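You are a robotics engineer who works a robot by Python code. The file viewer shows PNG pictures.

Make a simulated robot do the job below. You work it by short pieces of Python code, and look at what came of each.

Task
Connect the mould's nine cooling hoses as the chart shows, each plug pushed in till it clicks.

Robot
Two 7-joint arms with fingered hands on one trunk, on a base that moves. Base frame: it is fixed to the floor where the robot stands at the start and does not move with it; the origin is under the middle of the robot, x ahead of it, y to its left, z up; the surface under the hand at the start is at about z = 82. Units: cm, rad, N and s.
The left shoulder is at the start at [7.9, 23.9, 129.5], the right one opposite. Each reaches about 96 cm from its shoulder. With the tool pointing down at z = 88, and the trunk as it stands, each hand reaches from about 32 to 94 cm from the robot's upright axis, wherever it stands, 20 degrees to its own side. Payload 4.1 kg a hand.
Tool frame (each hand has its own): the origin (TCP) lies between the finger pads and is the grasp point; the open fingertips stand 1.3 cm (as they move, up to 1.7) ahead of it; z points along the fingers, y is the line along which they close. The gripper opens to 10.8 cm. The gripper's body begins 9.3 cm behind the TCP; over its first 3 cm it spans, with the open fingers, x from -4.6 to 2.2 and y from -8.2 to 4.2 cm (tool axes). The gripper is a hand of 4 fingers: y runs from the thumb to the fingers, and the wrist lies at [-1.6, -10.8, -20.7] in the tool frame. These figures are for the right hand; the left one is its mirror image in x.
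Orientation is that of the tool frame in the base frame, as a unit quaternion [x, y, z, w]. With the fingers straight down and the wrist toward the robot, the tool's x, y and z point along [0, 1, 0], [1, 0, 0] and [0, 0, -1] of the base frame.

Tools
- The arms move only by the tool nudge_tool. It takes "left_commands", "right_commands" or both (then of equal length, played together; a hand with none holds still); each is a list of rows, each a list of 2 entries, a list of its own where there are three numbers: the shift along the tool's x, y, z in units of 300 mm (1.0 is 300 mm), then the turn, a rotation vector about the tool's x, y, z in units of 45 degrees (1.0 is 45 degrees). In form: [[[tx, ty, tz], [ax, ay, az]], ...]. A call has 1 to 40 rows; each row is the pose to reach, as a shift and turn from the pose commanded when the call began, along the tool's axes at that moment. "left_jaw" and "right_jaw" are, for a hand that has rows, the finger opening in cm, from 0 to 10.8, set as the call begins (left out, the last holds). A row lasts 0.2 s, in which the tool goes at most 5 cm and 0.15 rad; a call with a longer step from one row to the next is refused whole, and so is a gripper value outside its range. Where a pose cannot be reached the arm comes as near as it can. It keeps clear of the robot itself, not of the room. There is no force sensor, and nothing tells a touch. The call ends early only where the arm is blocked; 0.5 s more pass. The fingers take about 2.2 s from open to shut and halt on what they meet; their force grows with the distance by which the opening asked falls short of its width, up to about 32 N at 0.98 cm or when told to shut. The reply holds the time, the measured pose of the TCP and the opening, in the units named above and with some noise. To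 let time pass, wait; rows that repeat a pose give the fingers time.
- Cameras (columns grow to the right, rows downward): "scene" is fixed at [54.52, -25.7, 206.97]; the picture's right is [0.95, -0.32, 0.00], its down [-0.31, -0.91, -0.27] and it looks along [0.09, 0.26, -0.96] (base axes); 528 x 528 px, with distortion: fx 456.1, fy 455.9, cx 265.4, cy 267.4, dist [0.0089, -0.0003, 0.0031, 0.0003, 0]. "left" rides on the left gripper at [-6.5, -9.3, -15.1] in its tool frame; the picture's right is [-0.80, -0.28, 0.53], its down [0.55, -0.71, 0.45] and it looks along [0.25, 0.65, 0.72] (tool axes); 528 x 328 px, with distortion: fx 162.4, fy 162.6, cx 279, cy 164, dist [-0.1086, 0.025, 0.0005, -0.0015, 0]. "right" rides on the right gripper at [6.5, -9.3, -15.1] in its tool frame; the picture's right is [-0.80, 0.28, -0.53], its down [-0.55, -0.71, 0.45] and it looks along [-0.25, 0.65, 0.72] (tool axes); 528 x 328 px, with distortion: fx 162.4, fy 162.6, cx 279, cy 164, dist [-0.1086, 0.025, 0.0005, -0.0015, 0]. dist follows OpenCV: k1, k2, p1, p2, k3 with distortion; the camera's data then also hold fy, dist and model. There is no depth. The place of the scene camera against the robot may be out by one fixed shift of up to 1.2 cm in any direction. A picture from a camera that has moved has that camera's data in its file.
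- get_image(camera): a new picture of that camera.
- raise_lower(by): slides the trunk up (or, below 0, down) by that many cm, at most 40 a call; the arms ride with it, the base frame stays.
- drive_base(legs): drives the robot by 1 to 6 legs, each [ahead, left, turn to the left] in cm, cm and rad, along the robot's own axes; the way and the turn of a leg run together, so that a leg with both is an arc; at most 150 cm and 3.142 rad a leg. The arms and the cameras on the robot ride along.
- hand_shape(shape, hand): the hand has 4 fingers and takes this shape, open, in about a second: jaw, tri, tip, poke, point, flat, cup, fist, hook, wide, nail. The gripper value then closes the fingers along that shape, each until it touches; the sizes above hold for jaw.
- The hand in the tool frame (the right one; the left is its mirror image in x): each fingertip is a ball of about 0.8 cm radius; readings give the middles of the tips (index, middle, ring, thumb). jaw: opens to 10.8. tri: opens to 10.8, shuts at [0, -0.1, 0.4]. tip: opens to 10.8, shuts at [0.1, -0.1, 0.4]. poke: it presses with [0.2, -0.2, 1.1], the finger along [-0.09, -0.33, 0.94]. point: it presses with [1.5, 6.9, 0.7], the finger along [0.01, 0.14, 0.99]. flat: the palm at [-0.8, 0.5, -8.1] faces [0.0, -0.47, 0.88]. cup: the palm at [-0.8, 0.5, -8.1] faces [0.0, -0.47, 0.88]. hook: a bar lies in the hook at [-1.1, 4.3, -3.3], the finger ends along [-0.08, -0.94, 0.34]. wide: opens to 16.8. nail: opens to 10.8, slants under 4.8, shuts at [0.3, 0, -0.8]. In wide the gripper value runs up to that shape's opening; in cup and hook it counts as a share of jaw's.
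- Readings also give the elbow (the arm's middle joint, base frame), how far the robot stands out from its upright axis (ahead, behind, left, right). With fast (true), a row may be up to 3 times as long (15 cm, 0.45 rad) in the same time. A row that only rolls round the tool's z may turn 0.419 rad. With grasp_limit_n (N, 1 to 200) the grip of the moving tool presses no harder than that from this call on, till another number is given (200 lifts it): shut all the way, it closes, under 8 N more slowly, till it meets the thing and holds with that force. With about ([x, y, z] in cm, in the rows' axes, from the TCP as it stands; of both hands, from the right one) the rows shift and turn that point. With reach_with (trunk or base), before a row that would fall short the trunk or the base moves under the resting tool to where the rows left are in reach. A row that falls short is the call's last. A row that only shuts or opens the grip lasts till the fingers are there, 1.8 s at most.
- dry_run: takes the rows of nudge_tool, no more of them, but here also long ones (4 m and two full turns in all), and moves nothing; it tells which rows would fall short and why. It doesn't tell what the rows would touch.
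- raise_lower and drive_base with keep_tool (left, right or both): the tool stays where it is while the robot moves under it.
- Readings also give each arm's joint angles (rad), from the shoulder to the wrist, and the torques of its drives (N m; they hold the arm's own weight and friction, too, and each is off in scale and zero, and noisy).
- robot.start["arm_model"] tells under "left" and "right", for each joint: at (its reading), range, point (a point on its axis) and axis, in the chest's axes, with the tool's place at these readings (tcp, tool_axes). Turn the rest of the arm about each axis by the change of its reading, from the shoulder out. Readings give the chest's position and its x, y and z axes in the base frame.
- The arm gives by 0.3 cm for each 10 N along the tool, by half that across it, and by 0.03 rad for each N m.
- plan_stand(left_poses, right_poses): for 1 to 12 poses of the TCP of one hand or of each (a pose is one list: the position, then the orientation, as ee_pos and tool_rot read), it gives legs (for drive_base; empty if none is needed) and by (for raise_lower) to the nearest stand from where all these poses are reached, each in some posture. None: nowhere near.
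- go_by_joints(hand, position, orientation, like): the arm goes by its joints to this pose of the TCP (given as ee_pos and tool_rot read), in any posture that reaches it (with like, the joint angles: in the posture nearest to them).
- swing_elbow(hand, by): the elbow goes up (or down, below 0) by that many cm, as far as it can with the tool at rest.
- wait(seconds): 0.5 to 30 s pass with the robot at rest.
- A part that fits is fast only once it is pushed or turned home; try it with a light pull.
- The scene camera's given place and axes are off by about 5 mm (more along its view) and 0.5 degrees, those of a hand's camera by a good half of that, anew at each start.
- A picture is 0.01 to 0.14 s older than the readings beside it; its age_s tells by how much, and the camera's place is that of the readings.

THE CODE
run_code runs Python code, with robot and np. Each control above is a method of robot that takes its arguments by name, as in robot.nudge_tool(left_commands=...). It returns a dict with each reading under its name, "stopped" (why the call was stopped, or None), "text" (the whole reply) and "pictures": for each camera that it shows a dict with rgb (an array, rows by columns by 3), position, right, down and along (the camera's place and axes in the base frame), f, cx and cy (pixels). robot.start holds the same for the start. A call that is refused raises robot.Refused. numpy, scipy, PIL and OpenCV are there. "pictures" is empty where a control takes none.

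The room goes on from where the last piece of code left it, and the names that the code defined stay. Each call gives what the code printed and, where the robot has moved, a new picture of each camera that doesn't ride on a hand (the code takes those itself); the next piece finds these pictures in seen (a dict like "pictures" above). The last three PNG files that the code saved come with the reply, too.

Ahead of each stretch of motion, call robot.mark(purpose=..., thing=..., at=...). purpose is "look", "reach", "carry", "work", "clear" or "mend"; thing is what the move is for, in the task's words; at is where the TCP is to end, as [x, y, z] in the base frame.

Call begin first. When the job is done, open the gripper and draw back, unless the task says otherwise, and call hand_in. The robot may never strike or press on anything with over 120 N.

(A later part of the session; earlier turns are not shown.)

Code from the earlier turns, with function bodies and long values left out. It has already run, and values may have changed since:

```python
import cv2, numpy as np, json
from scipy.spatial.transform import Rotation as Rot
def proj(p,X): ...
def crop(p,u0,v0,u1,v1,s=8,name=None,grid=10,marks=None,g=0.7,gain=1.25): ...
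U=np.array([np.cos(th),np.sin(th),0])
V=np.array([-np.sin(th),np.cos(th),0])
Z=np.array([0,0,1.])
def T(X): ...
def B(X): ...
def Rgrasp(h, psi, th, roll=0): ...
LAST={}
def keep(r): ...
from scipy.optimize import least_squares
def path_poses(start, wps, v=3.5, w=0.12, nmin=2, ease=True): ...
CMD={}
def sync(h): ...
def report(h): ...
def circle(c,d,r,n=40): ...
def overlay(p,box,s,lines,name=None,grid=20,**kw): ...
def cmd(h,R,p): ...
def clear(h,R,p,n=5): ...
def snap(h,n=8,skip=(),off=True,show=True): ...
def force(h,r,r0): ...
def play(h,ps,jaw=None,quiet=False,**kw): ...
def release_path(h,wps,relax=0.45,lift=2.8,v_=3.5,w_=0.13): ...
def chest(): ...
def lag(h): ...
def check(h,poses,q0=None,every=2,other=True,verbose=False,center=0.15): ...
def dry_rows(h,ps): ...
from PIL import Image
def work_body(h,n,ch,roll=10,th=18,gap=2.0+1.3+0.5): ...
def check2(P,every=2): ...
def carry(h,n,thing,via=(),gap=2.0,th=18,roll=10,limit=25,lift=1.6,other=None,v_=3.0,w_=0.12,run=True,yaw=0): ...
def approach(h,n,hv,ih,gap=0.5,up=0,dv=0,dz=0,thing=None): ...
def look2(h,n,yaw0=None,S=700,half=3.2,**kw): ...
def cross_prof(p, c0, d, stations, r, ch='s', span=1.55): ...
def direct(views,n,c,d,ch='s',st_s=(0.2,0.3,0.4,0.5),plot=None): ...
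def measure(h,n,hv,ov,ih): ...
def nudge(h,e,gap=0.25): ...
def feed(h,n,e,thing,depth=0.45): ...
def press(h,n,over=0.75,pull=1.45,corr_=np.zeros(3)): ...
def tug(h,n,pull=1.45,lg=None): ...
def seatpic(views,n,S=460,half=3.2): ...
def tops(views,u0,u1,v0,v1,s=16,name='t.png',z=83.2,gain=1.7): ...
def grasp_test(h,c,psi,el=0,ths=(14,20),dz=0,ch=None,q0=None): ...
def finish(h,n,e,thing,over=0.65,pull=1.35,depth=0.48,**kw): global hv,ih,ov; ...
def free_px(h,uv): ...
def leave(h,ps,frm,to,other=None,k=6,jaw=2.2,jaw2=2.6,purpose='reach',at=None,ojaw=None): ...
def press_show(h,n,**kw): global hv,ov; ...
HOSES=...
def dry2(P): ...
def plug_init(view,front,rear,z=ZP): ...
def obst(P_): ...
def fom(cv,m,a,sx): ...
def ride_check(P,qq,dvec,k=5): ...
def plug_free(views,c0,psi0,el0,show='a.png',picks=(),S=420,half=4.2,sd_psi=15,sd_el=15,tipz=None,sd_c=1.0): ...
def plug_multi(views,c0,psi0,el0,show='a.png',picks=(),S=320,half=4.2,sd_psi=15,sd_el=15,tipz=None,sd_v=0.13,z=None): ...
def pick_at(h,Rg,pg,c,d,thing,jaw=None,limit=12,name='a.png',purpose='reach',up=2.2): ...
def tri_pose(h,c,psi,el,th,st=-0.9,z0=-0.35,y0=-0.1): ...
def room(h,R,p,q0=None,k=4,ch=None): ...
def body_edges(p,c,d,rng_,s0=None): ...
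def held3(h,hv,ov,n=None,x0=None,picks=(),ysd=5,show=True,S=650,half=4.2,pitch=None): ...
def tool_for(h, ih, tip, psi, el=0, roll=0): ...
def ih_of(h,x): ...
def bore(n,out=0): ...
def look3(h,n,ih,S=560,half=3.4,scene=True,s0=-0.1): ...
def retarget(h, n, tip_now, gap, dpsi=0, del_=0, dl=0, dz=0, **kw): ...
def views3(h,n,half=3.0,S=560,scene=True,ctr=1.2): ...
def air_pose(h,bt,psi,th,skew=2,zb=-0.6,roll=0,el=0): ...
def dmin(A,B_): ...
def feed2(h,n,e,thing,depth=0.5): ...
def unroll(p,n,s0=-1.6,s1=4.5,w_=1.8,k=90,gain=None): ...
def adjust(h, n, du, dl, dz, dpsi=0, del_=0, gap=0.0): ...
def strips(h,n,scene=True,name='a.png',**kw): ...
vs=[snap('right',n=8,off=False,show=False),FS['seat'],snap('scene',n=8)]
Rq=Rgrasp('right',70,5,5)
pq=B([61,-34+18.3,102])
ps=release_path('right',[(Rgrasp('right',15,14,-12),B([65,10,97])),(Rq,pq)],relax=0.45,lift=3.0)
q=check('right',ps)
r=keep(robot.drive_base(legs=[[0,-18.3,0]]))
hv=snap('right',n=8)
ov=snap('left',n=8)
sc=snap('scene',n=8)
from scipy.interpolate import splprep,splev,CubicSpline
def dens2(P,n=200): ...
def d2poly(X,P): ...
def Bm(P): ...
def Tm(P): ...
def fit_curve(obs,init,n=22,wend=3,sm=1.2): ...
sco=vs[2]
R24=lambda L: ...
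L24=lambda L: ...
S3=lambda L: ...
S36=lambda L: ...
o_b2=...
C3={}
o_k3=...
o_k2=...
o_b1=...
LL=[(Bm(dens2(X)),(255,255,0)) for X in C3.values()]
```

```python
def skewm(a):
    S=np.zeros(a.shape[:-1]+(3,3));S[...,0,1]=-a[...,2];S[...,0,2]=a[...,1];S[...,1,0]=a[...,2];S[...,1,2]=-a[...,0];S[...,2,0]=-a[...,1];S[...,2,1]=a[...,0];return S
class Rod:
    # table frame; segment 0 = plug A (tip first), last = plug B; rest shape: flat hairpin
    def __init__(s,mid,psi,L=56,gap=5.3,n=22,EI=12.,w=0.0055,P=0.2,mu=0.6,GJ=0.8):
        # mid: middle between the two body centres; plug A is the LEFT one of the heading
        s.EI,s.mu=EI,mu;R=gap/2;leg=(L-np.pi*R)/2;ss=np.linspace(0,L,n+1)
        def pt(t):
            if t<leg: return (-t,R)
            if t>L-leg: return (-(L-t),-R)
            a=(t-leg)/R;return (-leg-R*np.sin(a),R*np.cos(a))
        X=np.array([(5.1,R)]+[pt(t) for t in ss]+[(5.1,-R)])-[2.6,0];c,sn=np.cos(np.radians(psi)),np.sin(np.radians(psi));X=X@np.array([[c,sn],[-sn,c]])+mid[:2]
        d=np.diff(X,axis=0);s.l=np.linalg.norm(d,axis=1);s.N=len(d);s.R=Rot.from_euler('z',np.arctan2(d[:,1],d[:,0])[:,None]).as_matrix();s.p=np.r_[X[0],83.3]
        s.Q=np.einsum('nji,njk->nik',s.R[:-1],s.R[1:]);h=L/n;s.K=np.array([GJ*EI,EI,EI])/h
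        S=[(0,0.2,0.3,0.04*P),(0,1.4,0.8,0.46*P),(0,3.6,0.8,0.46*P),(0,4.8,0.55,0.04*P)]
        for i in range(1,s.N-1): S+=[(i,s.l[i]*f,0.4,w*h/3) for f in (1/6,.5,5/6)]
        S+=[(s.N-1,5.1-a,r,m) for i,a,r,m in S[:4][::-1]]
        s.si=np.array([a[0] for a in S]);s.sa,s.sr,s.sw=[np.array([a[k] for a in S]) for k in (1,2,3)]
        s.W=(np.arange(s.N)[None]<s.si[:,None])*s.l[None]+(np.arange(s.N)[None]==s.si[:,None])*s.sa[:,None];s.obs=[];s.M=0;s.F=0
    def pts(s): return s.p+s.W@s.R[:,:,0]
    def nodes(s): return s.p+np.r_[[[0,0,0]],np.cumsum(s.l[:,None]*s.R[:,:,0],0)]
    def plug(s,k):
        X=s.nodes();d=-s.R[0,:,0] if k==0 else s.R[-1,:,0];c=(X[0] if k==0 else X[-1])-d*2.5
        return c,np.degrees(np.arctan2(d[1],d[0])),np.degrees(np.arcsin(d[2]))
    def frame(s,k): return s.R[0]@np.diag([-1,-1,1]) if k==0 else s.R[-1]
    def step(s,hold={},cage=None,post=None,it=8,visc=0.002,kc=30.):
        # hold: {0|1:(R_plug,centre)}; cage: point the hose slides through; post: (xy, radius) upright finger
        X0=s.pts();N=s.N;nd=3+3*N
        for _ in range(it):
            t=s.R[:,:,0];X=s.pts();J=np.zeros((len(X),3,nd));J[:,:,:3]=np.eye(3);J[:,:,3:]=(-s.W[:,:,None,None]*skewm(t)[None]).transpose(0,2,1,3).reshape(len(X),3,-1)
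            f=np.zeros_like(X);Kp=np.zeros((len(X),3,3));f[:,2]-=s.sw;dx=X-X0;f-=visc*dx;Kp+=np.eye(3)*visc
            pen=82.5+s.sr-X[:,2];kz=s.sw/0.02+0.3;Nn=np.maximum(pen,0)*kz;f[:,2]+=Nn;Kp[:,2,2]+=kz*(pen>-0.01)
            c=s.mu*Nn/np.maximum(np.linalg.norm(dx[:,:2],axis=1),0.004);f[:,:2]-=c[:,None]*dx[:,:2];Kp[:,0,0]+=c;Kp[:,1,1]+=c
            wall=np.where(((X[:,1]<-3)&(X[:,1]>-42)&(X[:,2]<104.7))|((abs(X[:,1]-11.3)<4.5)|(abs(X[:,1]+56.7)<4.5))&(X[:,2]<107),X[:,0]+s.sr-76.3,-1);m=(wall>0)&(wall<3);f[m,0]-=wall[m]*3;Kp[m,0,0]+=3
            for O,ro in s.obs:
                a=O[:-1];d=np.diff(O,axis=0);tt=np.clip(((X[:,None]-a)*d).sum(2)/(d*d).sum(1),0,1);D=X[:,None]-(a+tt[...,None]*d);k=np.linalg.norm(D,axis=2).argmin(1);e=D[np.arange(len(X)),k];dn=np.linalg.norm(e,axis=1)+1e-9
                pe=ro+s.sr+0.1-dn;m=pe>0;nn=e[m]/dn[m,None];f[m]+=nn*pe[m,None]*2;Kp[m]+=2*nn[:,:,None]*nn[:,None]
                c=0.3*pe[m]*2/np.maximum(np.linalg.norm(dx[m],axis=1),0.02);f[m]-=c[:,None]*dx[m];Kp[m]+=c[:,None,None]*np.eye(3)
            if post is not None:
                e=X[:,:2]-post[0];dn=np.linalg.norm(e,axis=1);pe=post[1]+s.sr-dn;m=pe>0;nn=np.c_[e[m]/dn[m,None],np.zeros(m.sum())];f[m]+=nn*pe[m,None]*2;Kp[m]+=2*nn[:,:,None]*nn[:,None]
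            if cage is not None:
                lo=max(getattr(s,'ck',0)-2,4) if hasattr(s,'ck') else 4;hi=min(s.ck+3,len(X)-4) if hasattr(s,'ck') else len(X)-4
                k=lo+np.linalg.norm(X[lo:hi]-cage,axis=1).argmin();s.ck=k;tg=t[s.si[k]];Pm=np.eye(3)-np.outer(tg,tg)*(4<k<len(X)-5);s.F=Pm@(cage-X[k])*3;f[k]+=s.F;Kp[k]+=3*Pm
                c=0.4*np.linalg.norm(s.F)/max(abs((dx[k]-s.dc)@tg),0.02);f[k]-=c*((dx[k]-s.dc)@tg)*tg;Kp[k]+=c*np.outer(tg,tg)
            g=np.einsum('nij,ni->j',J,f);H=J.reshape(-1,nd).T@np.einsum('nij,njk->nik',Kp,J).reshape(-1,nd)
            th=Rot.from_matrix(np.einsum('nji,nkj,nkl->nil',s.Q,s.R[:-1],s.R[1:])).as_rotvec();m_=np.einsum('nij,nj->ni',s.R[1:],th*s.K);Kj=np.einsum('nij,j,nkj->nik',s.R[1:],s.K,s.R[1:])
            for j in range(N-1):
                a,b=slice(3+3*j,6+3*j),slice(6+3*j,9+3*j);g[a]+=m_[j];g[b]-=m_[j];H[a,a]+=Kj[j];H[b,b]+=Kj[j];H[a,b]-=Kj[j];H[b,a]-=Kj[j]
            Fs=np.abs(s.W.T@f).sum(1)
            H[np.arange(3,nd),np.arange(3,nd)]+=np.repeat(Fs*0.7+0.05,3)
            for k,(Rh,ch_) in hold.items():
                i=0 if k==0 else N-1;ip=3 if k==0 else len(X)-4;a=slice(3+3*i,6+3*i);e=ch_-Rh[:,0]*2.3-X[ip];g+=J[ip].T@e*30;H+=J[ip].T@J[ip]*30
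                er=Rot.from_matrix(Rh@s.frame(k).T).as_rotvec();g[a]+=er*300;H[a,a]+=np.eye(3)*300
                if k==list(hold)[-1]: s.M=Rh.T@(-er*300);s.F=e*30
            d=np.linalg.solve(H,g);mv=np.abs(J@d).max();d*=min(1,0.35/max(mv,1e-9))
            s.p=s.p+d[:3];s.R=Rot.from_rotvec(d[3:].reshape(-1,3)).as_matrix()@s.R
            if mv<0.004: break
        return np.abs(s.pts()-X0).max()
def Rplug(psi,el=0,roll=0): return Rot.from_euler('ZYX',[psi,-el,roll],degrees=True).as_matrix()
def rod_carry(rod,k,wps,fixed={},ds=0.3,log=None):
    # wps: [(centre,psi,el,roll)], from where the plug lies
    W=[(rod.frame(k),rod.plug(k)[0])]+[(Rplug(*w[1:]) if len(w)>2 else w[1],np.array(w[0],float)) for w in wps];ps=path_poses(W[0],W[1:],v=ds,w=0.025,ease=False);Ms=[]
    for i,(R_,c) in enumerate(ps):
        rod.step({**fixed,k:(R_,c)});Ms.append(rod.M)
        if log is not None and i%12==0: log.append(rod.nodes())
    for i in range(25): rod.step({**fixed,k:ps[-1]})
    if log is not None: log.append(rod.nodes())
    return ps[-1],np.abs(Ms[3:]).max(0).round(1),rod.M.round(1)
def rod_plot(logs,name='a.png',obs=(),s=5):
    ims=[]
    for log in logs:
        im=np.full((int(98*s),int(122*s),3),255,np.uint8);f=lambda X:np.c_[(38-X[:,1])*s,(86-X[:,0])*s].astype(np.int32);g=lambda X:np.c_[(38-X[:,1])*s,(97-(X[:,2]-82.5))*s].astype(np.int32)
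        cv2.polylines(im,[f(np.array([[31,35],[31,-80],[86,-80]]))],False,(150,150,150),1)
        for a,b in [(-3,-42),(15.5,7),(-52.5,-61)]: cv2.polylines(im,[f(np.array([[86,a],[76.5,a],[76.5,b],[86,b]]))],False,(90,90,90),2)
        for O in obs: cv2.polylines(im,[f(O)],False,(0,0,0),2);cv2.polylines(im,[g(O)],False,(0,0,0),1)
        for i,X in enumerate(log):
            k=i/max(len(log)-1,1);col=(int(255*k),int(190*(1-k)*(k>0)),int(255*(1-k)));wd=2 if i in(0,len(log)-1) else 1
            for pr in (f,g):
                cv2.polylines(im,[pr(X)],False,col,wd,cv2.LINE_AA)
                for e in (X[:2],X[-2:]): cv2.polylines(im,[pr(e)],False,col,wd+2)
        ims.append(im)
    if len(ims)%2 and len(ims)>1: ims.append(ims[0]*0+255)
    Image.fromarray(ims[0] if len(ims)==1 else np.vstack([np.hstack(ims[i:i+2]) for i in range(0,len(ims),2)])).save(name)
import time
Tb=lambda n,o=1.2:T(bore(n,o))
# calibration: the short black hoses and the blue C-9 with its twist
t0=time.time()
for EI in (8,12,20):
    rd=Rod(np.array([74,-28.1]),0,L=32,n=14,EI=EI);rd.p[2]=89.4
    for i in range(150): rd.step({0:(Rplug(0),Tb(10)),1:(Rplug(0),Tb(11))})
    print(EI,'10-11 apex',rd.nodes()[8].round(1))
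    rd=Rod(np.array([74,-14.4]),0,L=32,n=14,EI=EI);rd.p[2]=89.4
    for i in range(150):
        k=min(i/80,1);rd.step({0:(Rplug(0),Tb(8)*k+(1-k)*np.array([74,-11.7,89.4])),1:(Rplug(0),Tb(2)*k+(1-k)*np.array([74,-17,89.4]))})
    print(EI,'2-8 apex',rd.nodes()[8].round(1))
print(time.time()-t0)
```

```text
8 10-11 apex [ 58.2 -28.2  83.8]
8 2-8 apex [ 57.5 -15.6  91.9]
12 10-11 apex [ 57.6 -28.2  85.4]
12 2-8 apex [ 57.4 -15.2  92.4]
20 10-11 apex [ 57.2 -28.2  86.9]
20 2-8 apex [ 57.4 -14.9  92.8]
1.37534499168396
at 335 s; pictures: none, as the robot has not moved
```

```python
logs=[]
for P_ in (0.06,0.12,0.25):
    rd=Rod(np.array([66,-22.6]),0,L=56,EI=10,P=P_);log=[rd.nodes()]
    fx,_,_=rod_carry(rd,0,[(Tb(9),0,0,0)])
    o=rod_carry(rd,1,[((55,-22,85),60,0,0),((58,-8,92),80,0,0),((69,0.8,87),55,0,0),((69,0.8,83.4),55,0,0)],fixed={0:fx});log.append(rd.nodes())
    for i in range(150): rd.step({0:fx})
    log.append(rd.nodes());print(P_,o[1:],[np.round(a,1) for a in rd.plug(1)]);logs.append(log)
rod_plot(logs,obs=[C3['k2'],C3['k3']])
```

```text
0.06 (array([0.3, 0.5, 0.7]), array([-0., -0., -0.])) [array([69.1,  0.5, 83.3]), np.float64(53.8), np.float64(2.5)]
0.12 (array([0.3, 0.4, 0.6]), array([-0. ,  0.1, -0. ])) [array([69. ,  0.6, 83.3]), np.float64(53.8), np.float64(1.4)]
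0.25 (array([0.3, 0.4, 0.5]), array([-0. ,  0.4, -0. ])) [array([69. ,  0.7, 83.3]), np.float64(54.0), np.float64(0.8)]
at 335 s; pictures: a.png
```

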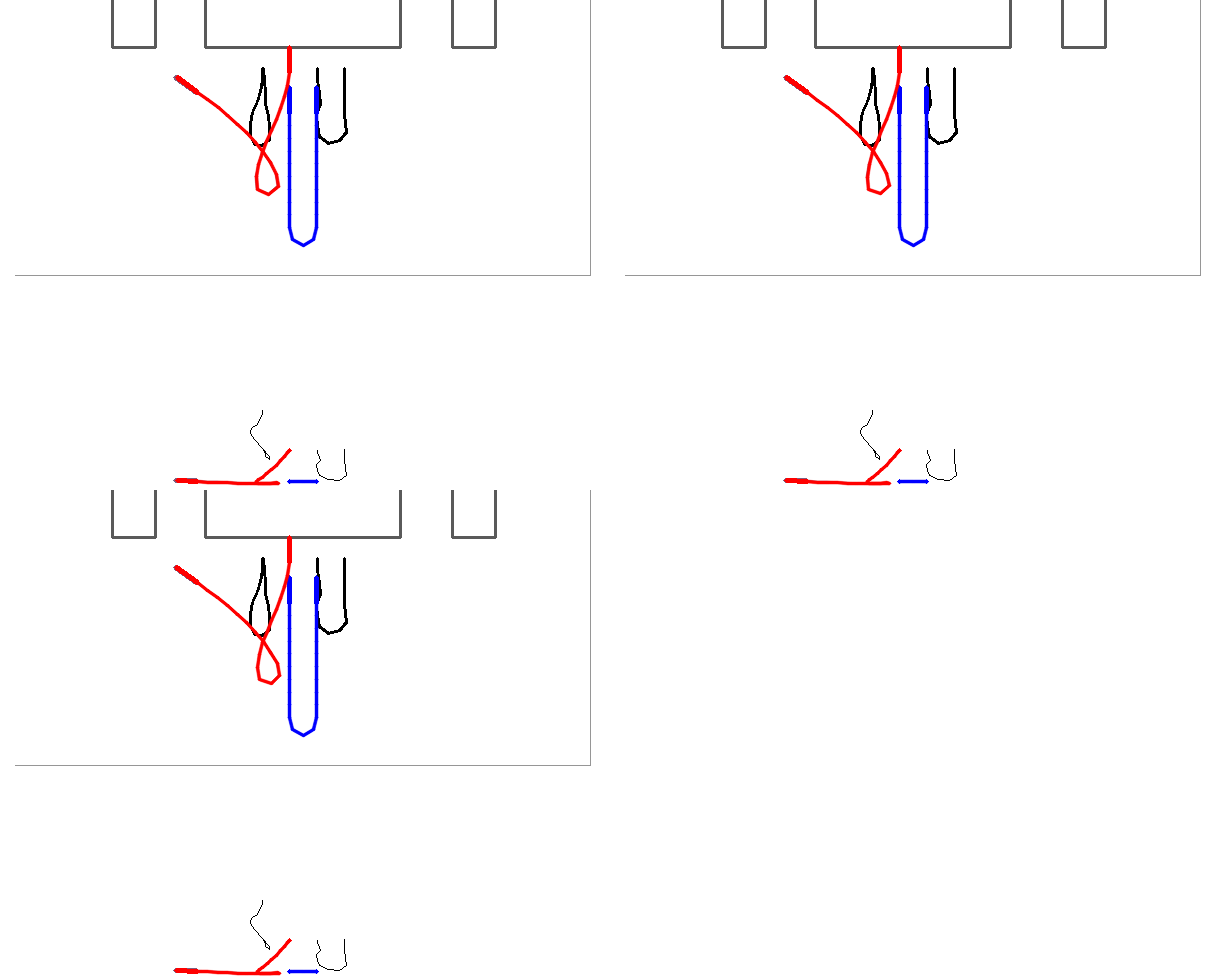

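```python
def rod_cage(rd,wps,ds=0.3,log=None,every=25):
    X=dens2(wps,400);L=np.linalg.norm(np.diff(X,axis=0),axis=1).sum();X=dens2(wps,int(L/ds))
    for i in range(1,len(X)):
        rd.dc=X[i]-X[i-1];rd.step(cage=X[i])
        if log is not None and i%every==0: log.append(rd.nodes())
    rd.dc=np.zeros(3)
    for i in range(30): rd.step(cage=X[-1])
    if log is not None: log.append(rd.nodes())
logs=[];t0=time.time()
for P_,mu in ((0.07,0.4),(0.25,0.9)):
    rd=Rod(np.array([53.3,-47]),-112,L=56,EI=10,P=P_,mu=mu);log=[rd.nodes()]
    X=rd.pts();k=np.linalg.norm(X-[62,-34,83],axis=1).argmin()
    rod_cage(rd,[X[k],(63,-32,92),(63,-22,98),(61,-8,114),(63,-2,128),(68,-0.5,130)],log=log);print([np.round(a,0) for k in (0,1) for a in rd.plug(k)],rd.ck,len(X))
    logs.append(log)
    rd=Rod(np.array([68,-0.5]),0,L=56,EI=10,P=P_,mu=mu);Rr=Rot.from_euler('y',90,degrees=True).as_matrix();rd.R=Rr@rd.R;rd.p=np.array([69,2.15,90.]);log=[rd.nodes()]
    X=rd.pts();k=X[:,2].argmax()
    rod_cage(rd,[X[k],(68.5,-0.5,115),(60,-0.5,110),(48,-0.5,100),(39,-0.5,87)],log=log,every=15)
    for i in range(40): rd.step()
    log.append(rd.nodes());print([np.round(a,0) for k in (0,1) for a in rd.plug(k)]);logs.append(log)
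rod_plot(logs,obs=[C3['k2'],C3['k3']]);print(time.time()-t0)
logs=[]
for P_,mu in ((0.07,0.4),(0.07,0.9),(0.25,0.4),(0.25,0.9)):
    rd=Rod(np.array([70.5,-32.3]),88,L=56,EI=10,P=P_,mu=mu);log=[rd.nodes()];rd.obs=[(dens2(C3['k2'],20),0.4),(dens2(C3['k3'],20),0.4),(C3['b1'][:9],0.4)]
    o=rod_carry(rd,0,[((66,-34,85),88,0,0),((56,-36,92),88,0,0),((52,-25,102),70,0,0),((58,-5,106),40,0,0),(T(bore('A',4)),0,0,0)],log=log)
    print(P_,mu,o[1:],[np.round(a,0) for a in rd.plug(1)]);logs.append(log[::2]+[log[-1]])
rod_plot(logs,'b.png',obs=[C3['k2'],C3['k3']]);print(time.time()-t0)
```

```text
[array([ 68.,  -0., 133.]), np.float64(32.0), np.float64(88.0), array([ 60., -17.,  84.]), np.float64(-115.0), np.float64(-39.0)] 4 74
[array([67.,  2., 83.]), np.float64(0.0), np.float64(2.0), array([67., -2., 83.]), np.float64(2.0), np.float64(2.0)]
[array([ 71.,   6., 115.]), np.float64(63.0), np.float64(-81.0), array([66., -5., 93.]), np.float64(63.0), np.float64(-89.0)] 22 74
[array([67.,  2., 83.]), np.float64(-0.0), np.float64(1.0), array([67., -2., 83.]), np.float64(-0.0), np.float64(1.0)]
4.649190187454224
0.07 0.4 (array([0.1, 1.8, 1.9]), array([ 0. , -1.3,  0.9])) [array([ 66., -27.,  83.]), np.float64(-74.0), np.float64(2.0)]
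0.07 0.9 (array([0.1, 1.9, 2.2]), array([ 0. , -1.4,  1.3])) [array([ 70., -31.,  83.]), np.float64(-71.0), np.float64(1.0)]
0.25 0.4 (array([0.1, 1.4, 1.8]), array([ 0. , -1. ,  1.4])) [array([ 71., -32.,  83.]), np.float64(-71.0), np.float64(0.0)]
0.25 0.9 (array([0.1, 1.5, 2.3]), array([-0. , -1. ,  1.6])) [array([ 73., -34.,  83.]), np.float64(-69.0), np.float64(0.0)]
13.416278600692749
at 335 s; pictures: a.png, b.png
```

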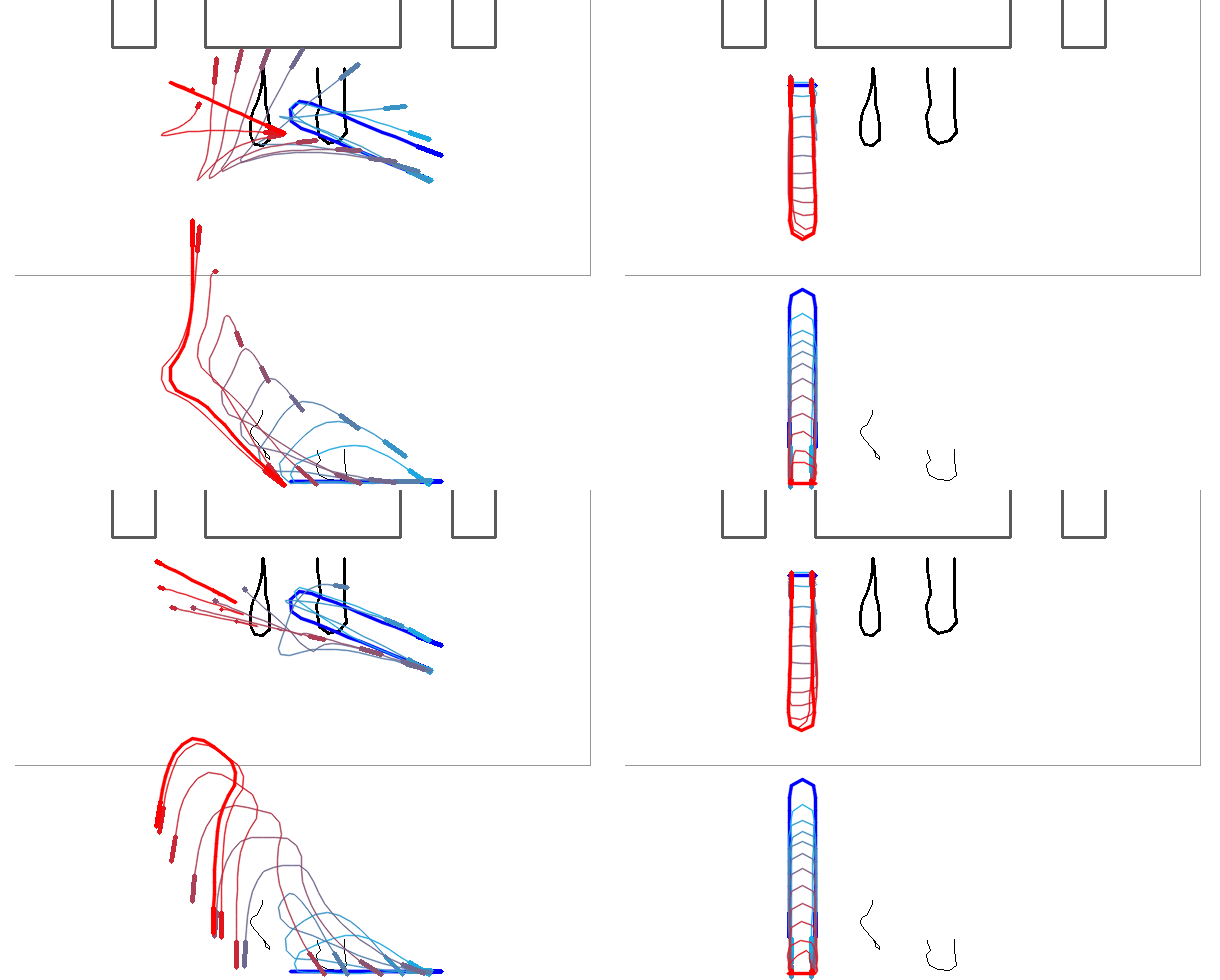

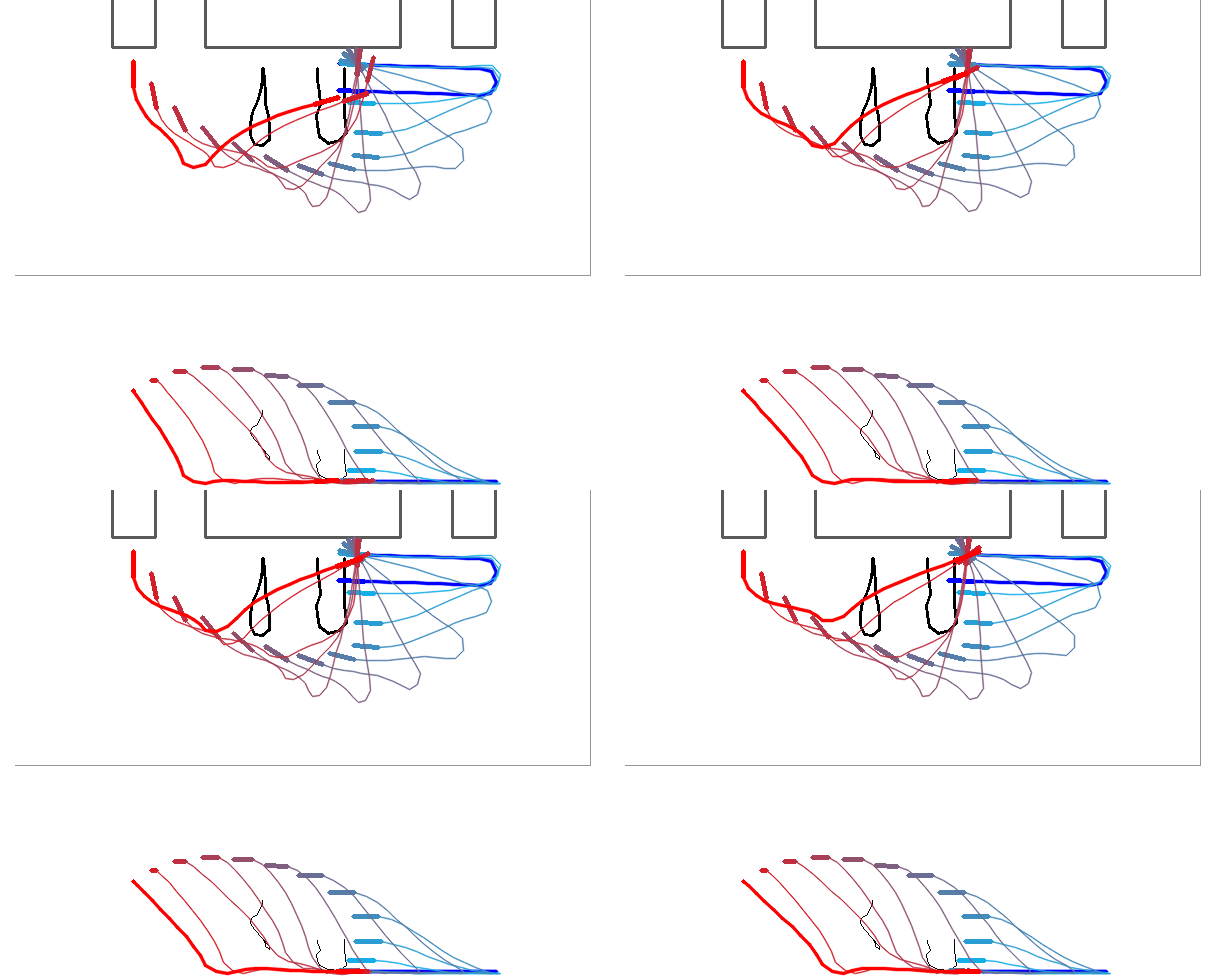

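```python
logs=[]
CP=[(62.3,-35.5,91),(64.5,-24,94),(64.5,-13,100.5),(62.5,1,110),(64,3,121),(68,-0.5,126)]
for P_,mu,k2_ in ((0.07,0.4,1),(0.25,0.9,1),(0.07,0.9,4),(0.2,0.9,3)):
    rd=Rod(np.array([53.3,-47]),-112,L=56,EI=10,P=P_,mu=mu);rd.sw[-4:]*=k2_;log=[rd.nodes()]
    X=rd.pts();k=np.linalg.norm(X-[61,-35.5,83],axis=1).argmin()
    rod_cage(rd,[X[k]]+CP,log=log);print([np.round(a,0) for k in (0,1) for a in rd.plug(k)],rd.ck,len(X));logs.append(log)
rod_plot(logs,obs=[C3['k2'],C3['k3']],s=4)
HOSES['k2']=C3['k2'].tolist();HOSES['k3']=C3['k3'].tolist();HOSES['b1']=C3['b1'][:10].tolist()+[(53,-5,84),(48.5,-4,85),(51,-3.5,87.5)];HOSES['b1c']=[(53,-3,84.5),(57,1,85.3),(62,5.6,87),(67.5,10.2,88),(72,11.2,88.3)]
HOSES['b2']=[(64,-23,87.3),(61,-26,85.1),(58.3,-29.8,85.3),(56.4,-34.1,85.5),(53,-40,84.5),(51,-45,83.4)]
hc=np.array([0.2,0,-1.9])
def cage_pose(P_,psi,th_=0,roll=0,hz=-1.9):
    R=Rgrasp('right',psi,th_,roll);return R,B(P_)-R@[0.2,0,hz]
Rc_,pc_=cage_pose((62.0,-36.0,86.9),60,3,10,-2.9);print(T(pc_),room('right',Rc_,pc_),clear('right',Rc_,pc_,5))
ps=path_poses(CMD['right'],[(Rc_,pc_-Rc_[:,2]*6),(Rc_,pc_)]);q=check('right',ps)
W=[cage_pose(P_,a,t_,r_) for P_,a,t_,r_ in zip(CP,(62,70,75,75,75,75),(3,5,10,10,10,10),(10,5,0,-10,-20,-20))]
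ps2=path_poses((Rc_,pc_),W,v=2.5);q2=check('right',ps2,q0=q,verbose=False)
W3=[cage_pose(P_,a,t_,r_) for P_,a,t_,r_ in [((68.5,-0.5,115),75,10,-10),((60,-0.5,109),80,5,0),((48,-0.5,99),80,5,10),((39,-0.5,87.5),80,5,20)]]
ps3=path_poses(ps2[-1],W3,v=2.5);q3=check('right',ps3,q0=q2)
dry_rows('right',ps+ps2+ps3)
```

```text
[array([ 68.,  -2., 129.]), np.float64(-85.0), np.float64(64.0), array([62., -4., 84.]), np.float64(-113.0), np.float64(-33.0)] 4 74
[array([ 72.,   6., 111.]), np.float64(61.0), np.float64(-81.0), array([66., -5., 89.]), np.float64(61.0), np.float64(-89.0)] 22 74
[array([ 68.,   1., 129.]), np.float64(66.0), np.float64(64.0), array([ 55., -31.,  84.]), np.float64(-113.0), np.float64(-28.0)] 4 74
[array([ 74.,   8., 117.]), np.float64(58.0), np.float64(-64.0), array([ 61., -11.,  85.]), np.float64(-125.0), np.float64(-67.0)] 18 74
[ 61.53893494 -35.78917374  84.03766332] (0.43, [(0.7, ('thumbIP', 'h_b2')), (2.8, ('thenar', 'h_b2')), (4.8, ('thenar', 'h_k3')), (4.9, ('wrist', 'h_k3'))]) [(0.74, 'thumbIP', 'h_b2'), (1.96, 'dip', 'table'), (2.16, 'mid', 'table'), (2.59, 'ring', 'table'), (2.83, 'thenar', 'h_b2')]
rows 8 margin 0.47 ik err 0.0 q end [1.5, 1.36, -1.98, 1.65, -1.91, 0.73, -1.75]
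   [(0.7, ('thumbIP', 'h_b2'), 7), (2.0, ('dip', 'table'), 7), (2.2, ('mid', 'table'), 7), (2.6, ('ring', 'table'), 7), (2.8, ('thenar', 'h_b2'), 7), (3.6, ('pip', 'table'), 7), (4.8, ('thenar', 'h_k3'), 7)]
rows 29 margin 0.53 ik err 0.0 q end [2.08, 0.97, -1.52, 1.75, -1.97, 1.32, -1.54]
   [(1.2, ('thumbIP', 'h_b2'), 0), (1.9, ('dip', 'h_k3'), 4), (2.8, ('dip', 'h_k2'), 12), (2.8, ('dip', 'table'), 0), (2.9, ('mid', 'h_k3'), 4), (3.0, ('mid', 'table'), 0), (3.0, ('ring', 'h_k3'), 6)]
rows 24 margin 0.2 ik err 0.0 q end [1.56, 0.75, -1.74, 2.32, -2.1, 1.27, -0.91]
   [(3.1, ('dip', 'table'), 23), (3.1, ('mid', 'table'), 23), (3.5, ('ring', 'table'), 23), (4.5, ('pip', 'table'), 23), (4.9, ('thumbIP', 'table'), 23), (5.6, ('mid', 'h_b1'), 20), (6.0, ('ring', 'h_b1'), 20)]
  dry: every row is in reach
at 335 s; pictures: scene, a.png
```

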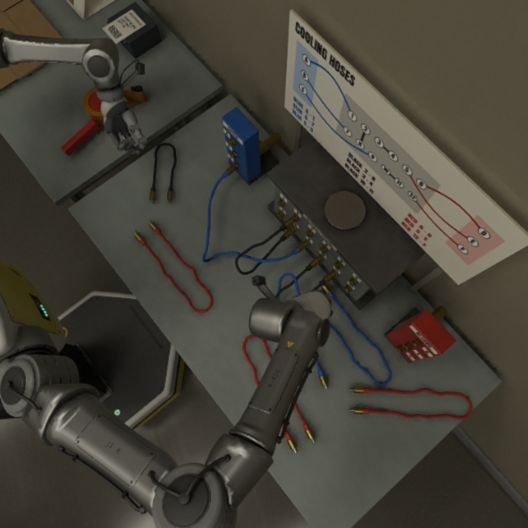

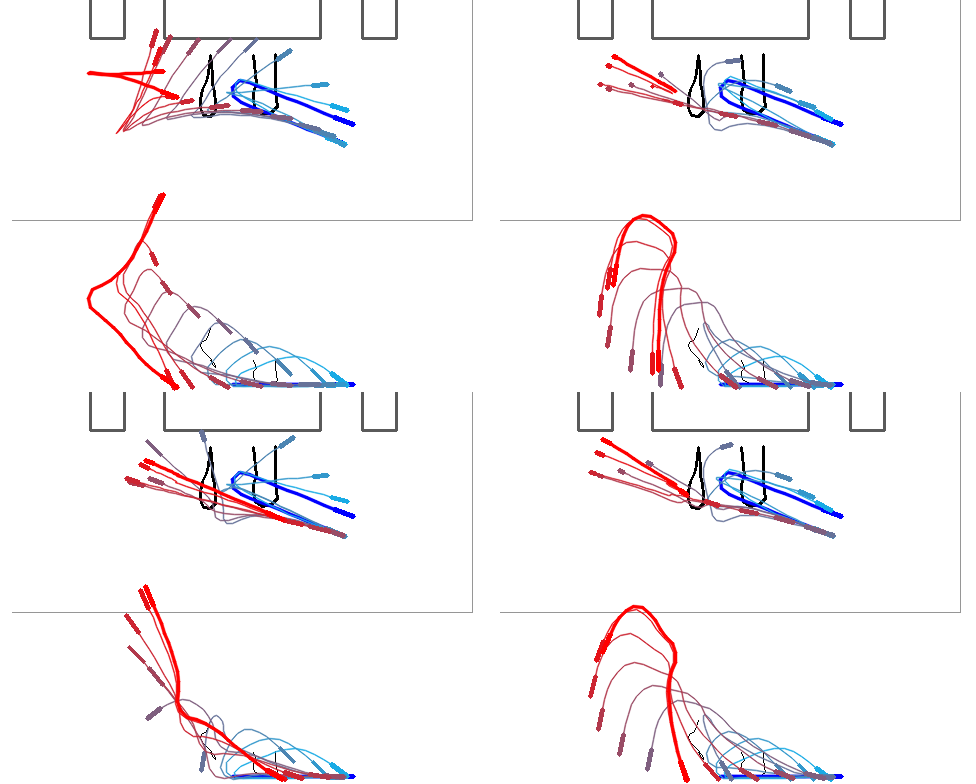

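```python
LL=[(Bm(dens2(C3[k])),c) for k,c in (('b2',(255,255,0)),('k3',(255,0,0)))]
a=overlay(hv,(165,135,285,255),6.5,LL,gain=1.5);b=crop(ov,360,250,440,330,s=9.75,gain=2.0);b2_=overlay(ov,(360,250,440,330),9.75,LL,gain=2.0)
Image.fromarray(np.hstack([a,b])).save('a.png');Image.fromarray(np.hstack([b2_,overlay(sco,(255,255,325,325),11.15,LL,gain=1.8)[:780]])).save('b.png')
```

```text
at 335 s; pictures: a.png, b.png
```

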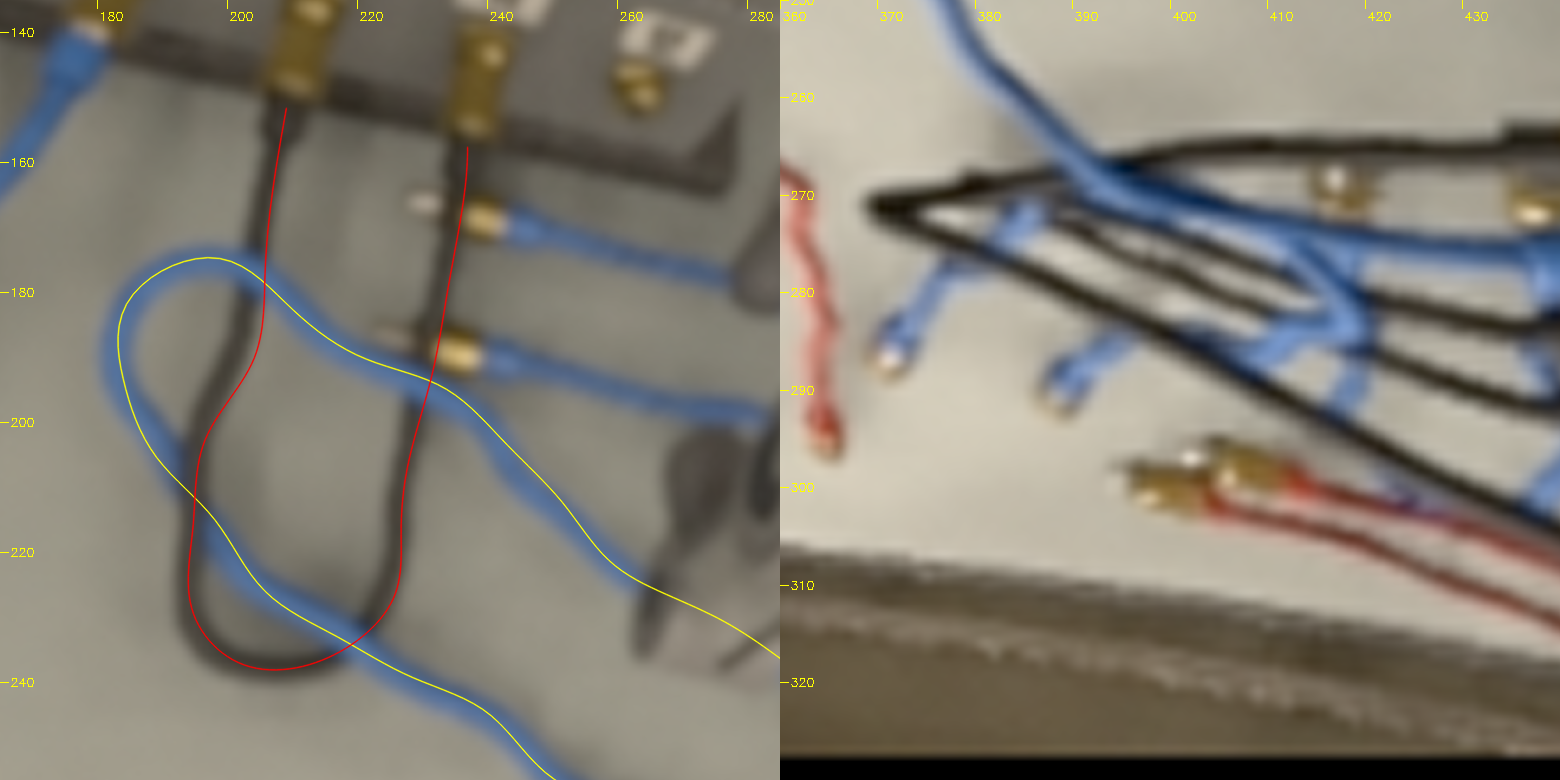

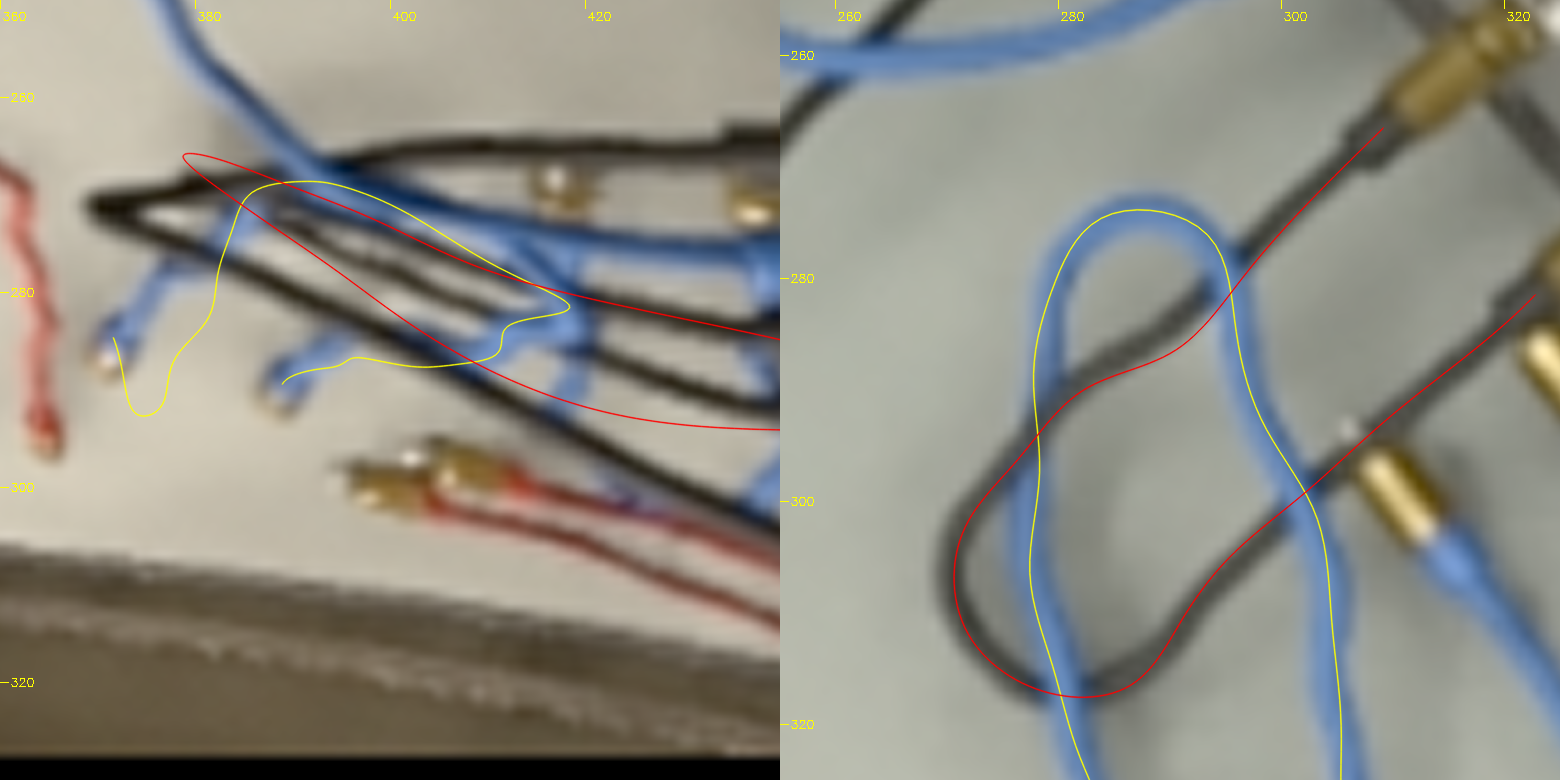

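```python
o_k3b=o_k3+[(ov,np.array([(438,283.5),(428,283),(421,281.5),(410,278),(400,273.5),(438,292),(428,290),(420,286.5),(408,282),(398,277.5),(388,273)]))]
C3['k3']=fit_curve(o_k3b,[T(bore(10,3)),(66,-25.6,88.2),(60,-25.3,85.8),(57.3,-28,84.8),(60,-31,85.8),(66,-31,88),T(bore(11,3))],n=16,sm=2)
o_b2b=o_b2+[(ov,np.array([(389,290),(394,286),(402,285),(408,286.5),(412,284),(418,284),(419,281),(415,277),(411,274.5),(386,272),(382,276),(377,279),(372,285)]))]
C3['b2']=fit_curve(o_b2b,[(56.7,-48.7,83.5),(60,-40,85.5),(64.5,-32,88),(67,-25,89.2),(64,-22.7,87.3),(60,-26,85.3),(57,-32,85.5),(54,-38,84.3),(51,-44.7,83.4)],n=26,sm=2)
print(C3['k3'].round(1).tolist());print(C3['b2'].round(1).tolist())
def finger_pts(op):
    k=op/2.6;I=[(0.16,0.65+1.5*k,-0.75,.7),(0.4,2.2+1.2*k,-1.8,.8),(0.6,3.5+0.8*k,-3.8,.9),(0.9,3.0,-8,1.3)];Th=[(0,-0.6-1.45*k,-0.92,.7),(0.1,-3.3-1.0*k,-1.7,1.0),(0.2,-4.3,-5,1.5),(0.3,-4.3,-7.5,1.9)]
    M=[(-1,3.4,-6,.9),(-1,3.4,-2.2,.9),(-0.94,-0.37,-6.4,.8)];Rg_=[(-2.9,3.2,-6,.9),(-2.9,3.2,-2.7,.9),(-2.67,-0.37,-7.1,.8)]
    return np.concatenate([np.linspace(a,b,4) for L in (I,Th,M,Rg_) for a,b in zip(L[:-1],L[1:])])
FO,FC,FM=finger_pts(2.4),finger_pts(0),finger_pts(1.2)
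Db2=dens2(C3['b2'],200);OB=np.concatenate([dens2(C3['k3'],120),dens2(C3['b1'][:10],80),dens2(C3['k2'],100),dens2([(68,-30,83.3),(68,-36,83.3),(68,-42,83)],30)])
from scipy.spatial import cKDTree
t1,t2=cKDTree(OB),cKDTree(Db2);Mt=np.array([U,V,Z]);rs=np.random.default_rng(0);res={}
for k in range(60,112,6):
    tg=Db2[k+2]-Db2[k-2];tg/=np.linalg.norm(tg);best=None
    for it in range(2500):
        x=np.array([rs.uniform(-60,125),rs.uniform(-35,35),rs.uniform(-25,35),rs.uniform(-0.7,0.7),rs.uniform(-3,-2.1)]) if best is None or it<1200 else np.clip(best[1]+rs.normal(size=5)*[5,4,4,.15,.15],[-60,-35,-25,-.7,-3],[125,35,35,.7,-2.1])
        R=Mt@Rgrasp('right',*x[:3])
        if abs(R[:,0]@tg)<0.75: continue
        p=Db2[k]-R@[0.15,x[3],x[4]];A=np.concatenate([FO-[0,0,d_,0] for d_ in (0,1,2,3.5)]);X=p+A[:,:3]@R.T
        A2=np.concatenate([FC,FM]);X2=p+A2[:,:3]@R.T
        s=min((t1.query(X)[0]-A[:,3]).min()-0.4,(t2.query(X)[0]-A[:,3]).min()-0.4,(t1.query(X2)[0]-A2[:,3]).min()-0.4,(X[:,2]-A[:,3]).min()-82.5)
        if best is None or s>best[0]: best=(s,x)
    res[k]=best;print(k,Db2[k].round(1),round(best[0],2),best[1].round(1))
```

```text
len 35.3 cost 25.6
len 59.0 cost 26.6
[[72.2, -25.4, 89.0], [69.9, -25.6, 89.0], [67.5, -25.9, 88.5], [65.4, -26.2, 87.6], [63.3, -25.5, 86.8], [61.0, -25.4, 86.7], [58.9, -25.9, 86.3], [57.2, -27.3, 85.5], [57.6, -29.4, 84.9], [59.0, -31.3, 84.7], [61.1, -31.2, 85.3], [63.2, -30.9, 86.4], [65.4, -31.0, 87.4], [67.6, -30.9, 88.3], [69.9, -31.0, 89.0], [72.2, -30.8, 89.3]]
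[[56.6, -48.9, 83.8], [57.5, -46.7, 84.0], [58.4, -44.6, 84.2], [59.3, -42.4, 84.5], [60.0, -40.2, 84.8], [60.9, -38.1, 85.3], [62.2, -36.3, 86.1], [63.3, -34.4, 87.0], [64.5, -32.6, 87.8], [65.3, -30.4, 88.1], [65.6, -28.2, 88.5], [66.6, -26.3, 89.3], [67.5, -24.4, 88.9], [66.0, -22.7, 88.1], [64.1, -22.9, 86.9], [62.4, -24.2, 86.2], [60.9, -26.1, 85.7], [59.2, -27.8, 85.4], [58.2, -29.9, 85.1], [57.3, -32.1, 84.8], [56.5, -34.4, 84.5], [55.1, -36.3, 84.3], [53.9, -38.4, 84.1], [52.9, -40.5, 84.0], [52.0, -42.8, 83.9], [51.0, -45.0, 83.6]]
60 [ 64.  -33.4  87.5] 0.92 [ 64.2 -14.5  34.4   0.   -2.4]
66 [ 64.8 -31.9  87.9] 0.13 [ 46.  -35.   35.   -0.6  -2.1]
72 [ 65.3 -30.2  88.2] 0.14 [ 39.    3.4 -13.3  -0.5  -3. ]
78 [ 65.6 -28.5  88.4] 0.73 [ 86.1 -15.8 -25.   -0.   -2.1]
84 [ 66.2 -26.9  89.1] 0.09 [ 74.8 -17.1   7.7   0.6  -2.4]
90 [ 67.2 -25.5  89.3] 0.04 [ 40.  -15.4  14.5  -0.   -3. ]
96 [ 67.3 -23.9  88.7] 0.54 [-60.  -18.4 -25.   -0.3  -2.1]
102 [ 66.1 -22.8  88.1] 0.04 [-28.5   7.2 -25.    0.7  -2.4]
108 [ 64.6 -22.7  87.2] -0.06 [ 34.2   0.3 -25.    0.7  -2.1]
at 335 s; pictures: none, as the robot has not moved
```

```python
HOSES['k3']=C3['k3'].tolist();HOSES['b2']=C3['b2'][14:].tolist()
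Rc_,pc_=cage_pose(Db2[78],86,-16,-22,-2.3);print(T(pc_),room('right',Rc_,pc_),clear('right',Rc_,pc_,5))
ps=path_poses(CMD['right'],[cmd('right',Rc_,pc_-Rc_[:,2]*4.5)],v=2.5);q=check('right',ps)
robot.mark(purpose='reach',thing='second blue hose, threaded through the 10-11 loop',at=pc_.round(1).tolist())
r=play('right',ps,jaw=2.3)
hv2=snap('right',n=8)
LL=[(Bm(dens2(C3[k])),c) for k,c in (('b2',(255,255,0)),('k3',(255,0,0)))]+[(circle(x,x-hv2['position'],0.7),(255,0,255)) for x in [pc_+Rc_@LAST['right_fingertips'][i] for i in (0,3)]]
overlay(hv2,(170,110,350,290),6,LL,gain=1.6,name='a.png')
```

```text
[ 66.32956777 -29.33370915  86.44858645] (0.03, [(0.4, ('mid', 'h_k3')), (1.1, ('ring', 'h_k3')), (1.1, ('thumbIP', 'h_k3')), (1.2, ('dip', 'h_k3'))]) [(0.42, 'mid', 'h_k3'), (1.06, 'ring', 'h_k3'), (1.07, 'thumbIP', 'h_k3'), (1.18, 'dip', 'h_k3'), (1.37, 'thenar', 'h_k3')]
rows 8 margin 0.06 ik err 0.0 q end [1.57, 1.24, -1.91, 2.1, -2.8, 1.22, -1.4]
   [(2.8, ('thumbIP', 'h_k3'), 7), (3.5, ('dip', 'h_k3'), 7), (4.8, ('mid', 'h_k3'), 7), (5.0, ('thenar', 'h_k3'), 7), (5.2, ('pip', 'h_k3'), 7), (5.4, ('ring', 'h_k3'), 7), (7.1, ('wrist', 'h_k3'), 7)]
right t 337.3 T [ 64.82 -27.98  90.47] err [ 0.08  0.02 -0.01] [ 0.07  0.11 -0.07] [-2.  4.  1.] w 2.2 tips [0.17, 1.91, -0.71] [0.06, -1.95, -0.91] 
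  q [1.68, 1.2, -2.05, 2.11, -2.8, 1.21, -1.31] tau [17.5, 3.83, 6.5, -1.3, -0.82, 0.39, -0.09] chest z 118.55
  right edges 86 0 mad 0.1 corr [ 0.02 -0.17  0.13] [ 0.6 -0.5  1.3] bias [0.37 0.  ]
  off [0.29 0.06 0.05] [-0.5  3.4  1. ]
at 337 s; pictures: scene, a.png
```

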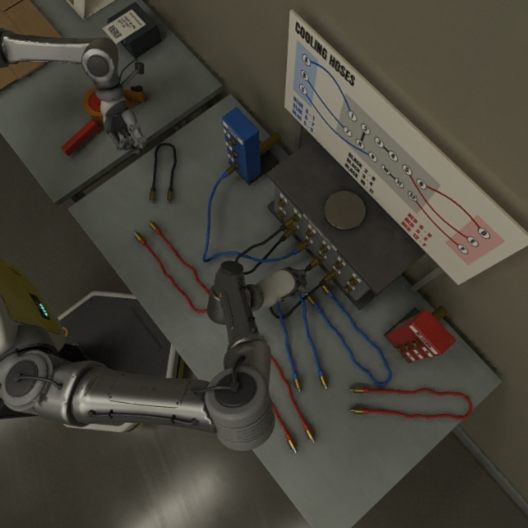

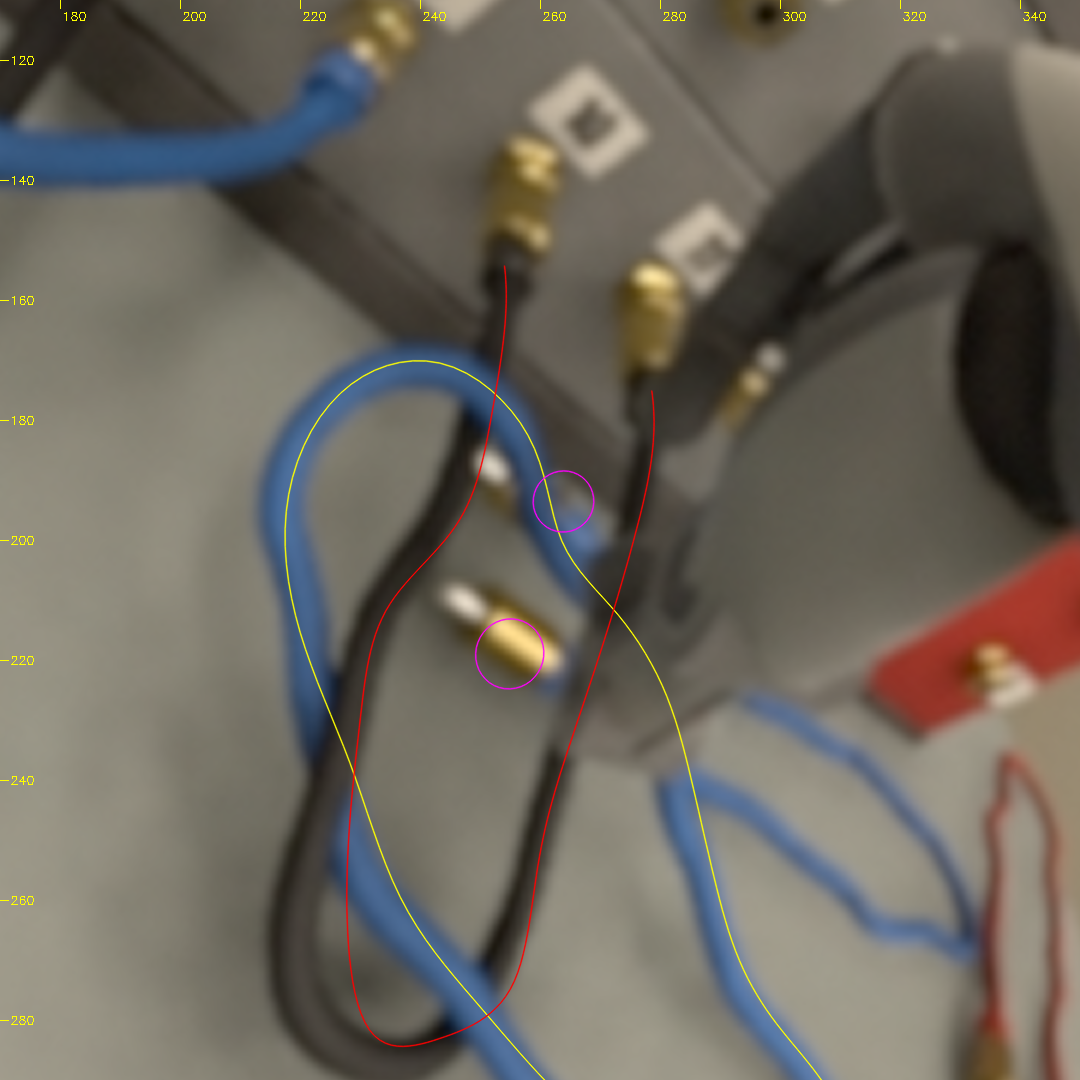

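```python
Rc_,pc_=cage_pose(Db2[78]+[0,0.2,0],84,-16,-18,-2.35);print(room('right',Rc_,pc_))
ps=path_poses(CMD['right'],[cmd('right',Rc_,pc_)],v=1.2);dry_rows('right',ps)
r0=dict(LAST);r=play('right',ps,quiet=True);print(force('right',r,r0));a=snap('right',n=5,off=False,show=False)
r=play('right',[CMD['right']],jaw=0,grasp_limit_n=20);b=snap('right',n=5,off=False,show=False);ov=snap('left',n=5,off=False,show=False)
Image.fromarray(np.hstack([crop(a,215,130,335,250,s=5,gain=1.9),crop(b,215,130,335,250,s=5,gain=1.9),crop(ov,385,255,445,315,s=10,gain=1.9)])).save('a.png')
```

```text
(0.11, [(0.3, ('mid', 'h_k3')), (0.8, ('ring', 'h_k3')), (1.2, ('dip', 'h_k3')), (1.3, ('thumbIP', 'h_b2'))])
  dry: every row is in reach
[-1.8  0.   2. ]
right t 340.2 T [ 65.99 -29.16  86.17] err [ 0.14 -0.02 -0.12] [ 0.08  0.14 -0.15] [1. 1. 6.] w 0.01 tips [0.55, 0.54, -0.82] [0.22, -0.66, -0.89] 
  q [1.6, 1.15, -2.05, 1.98, -2.77, 1.13, -1.31] tau [17.89, 4.1, 6.65, -1.11, -0.65, 0.52, -0.07] chest z 118.55
at 340 s; pictures: scene, a.png
```

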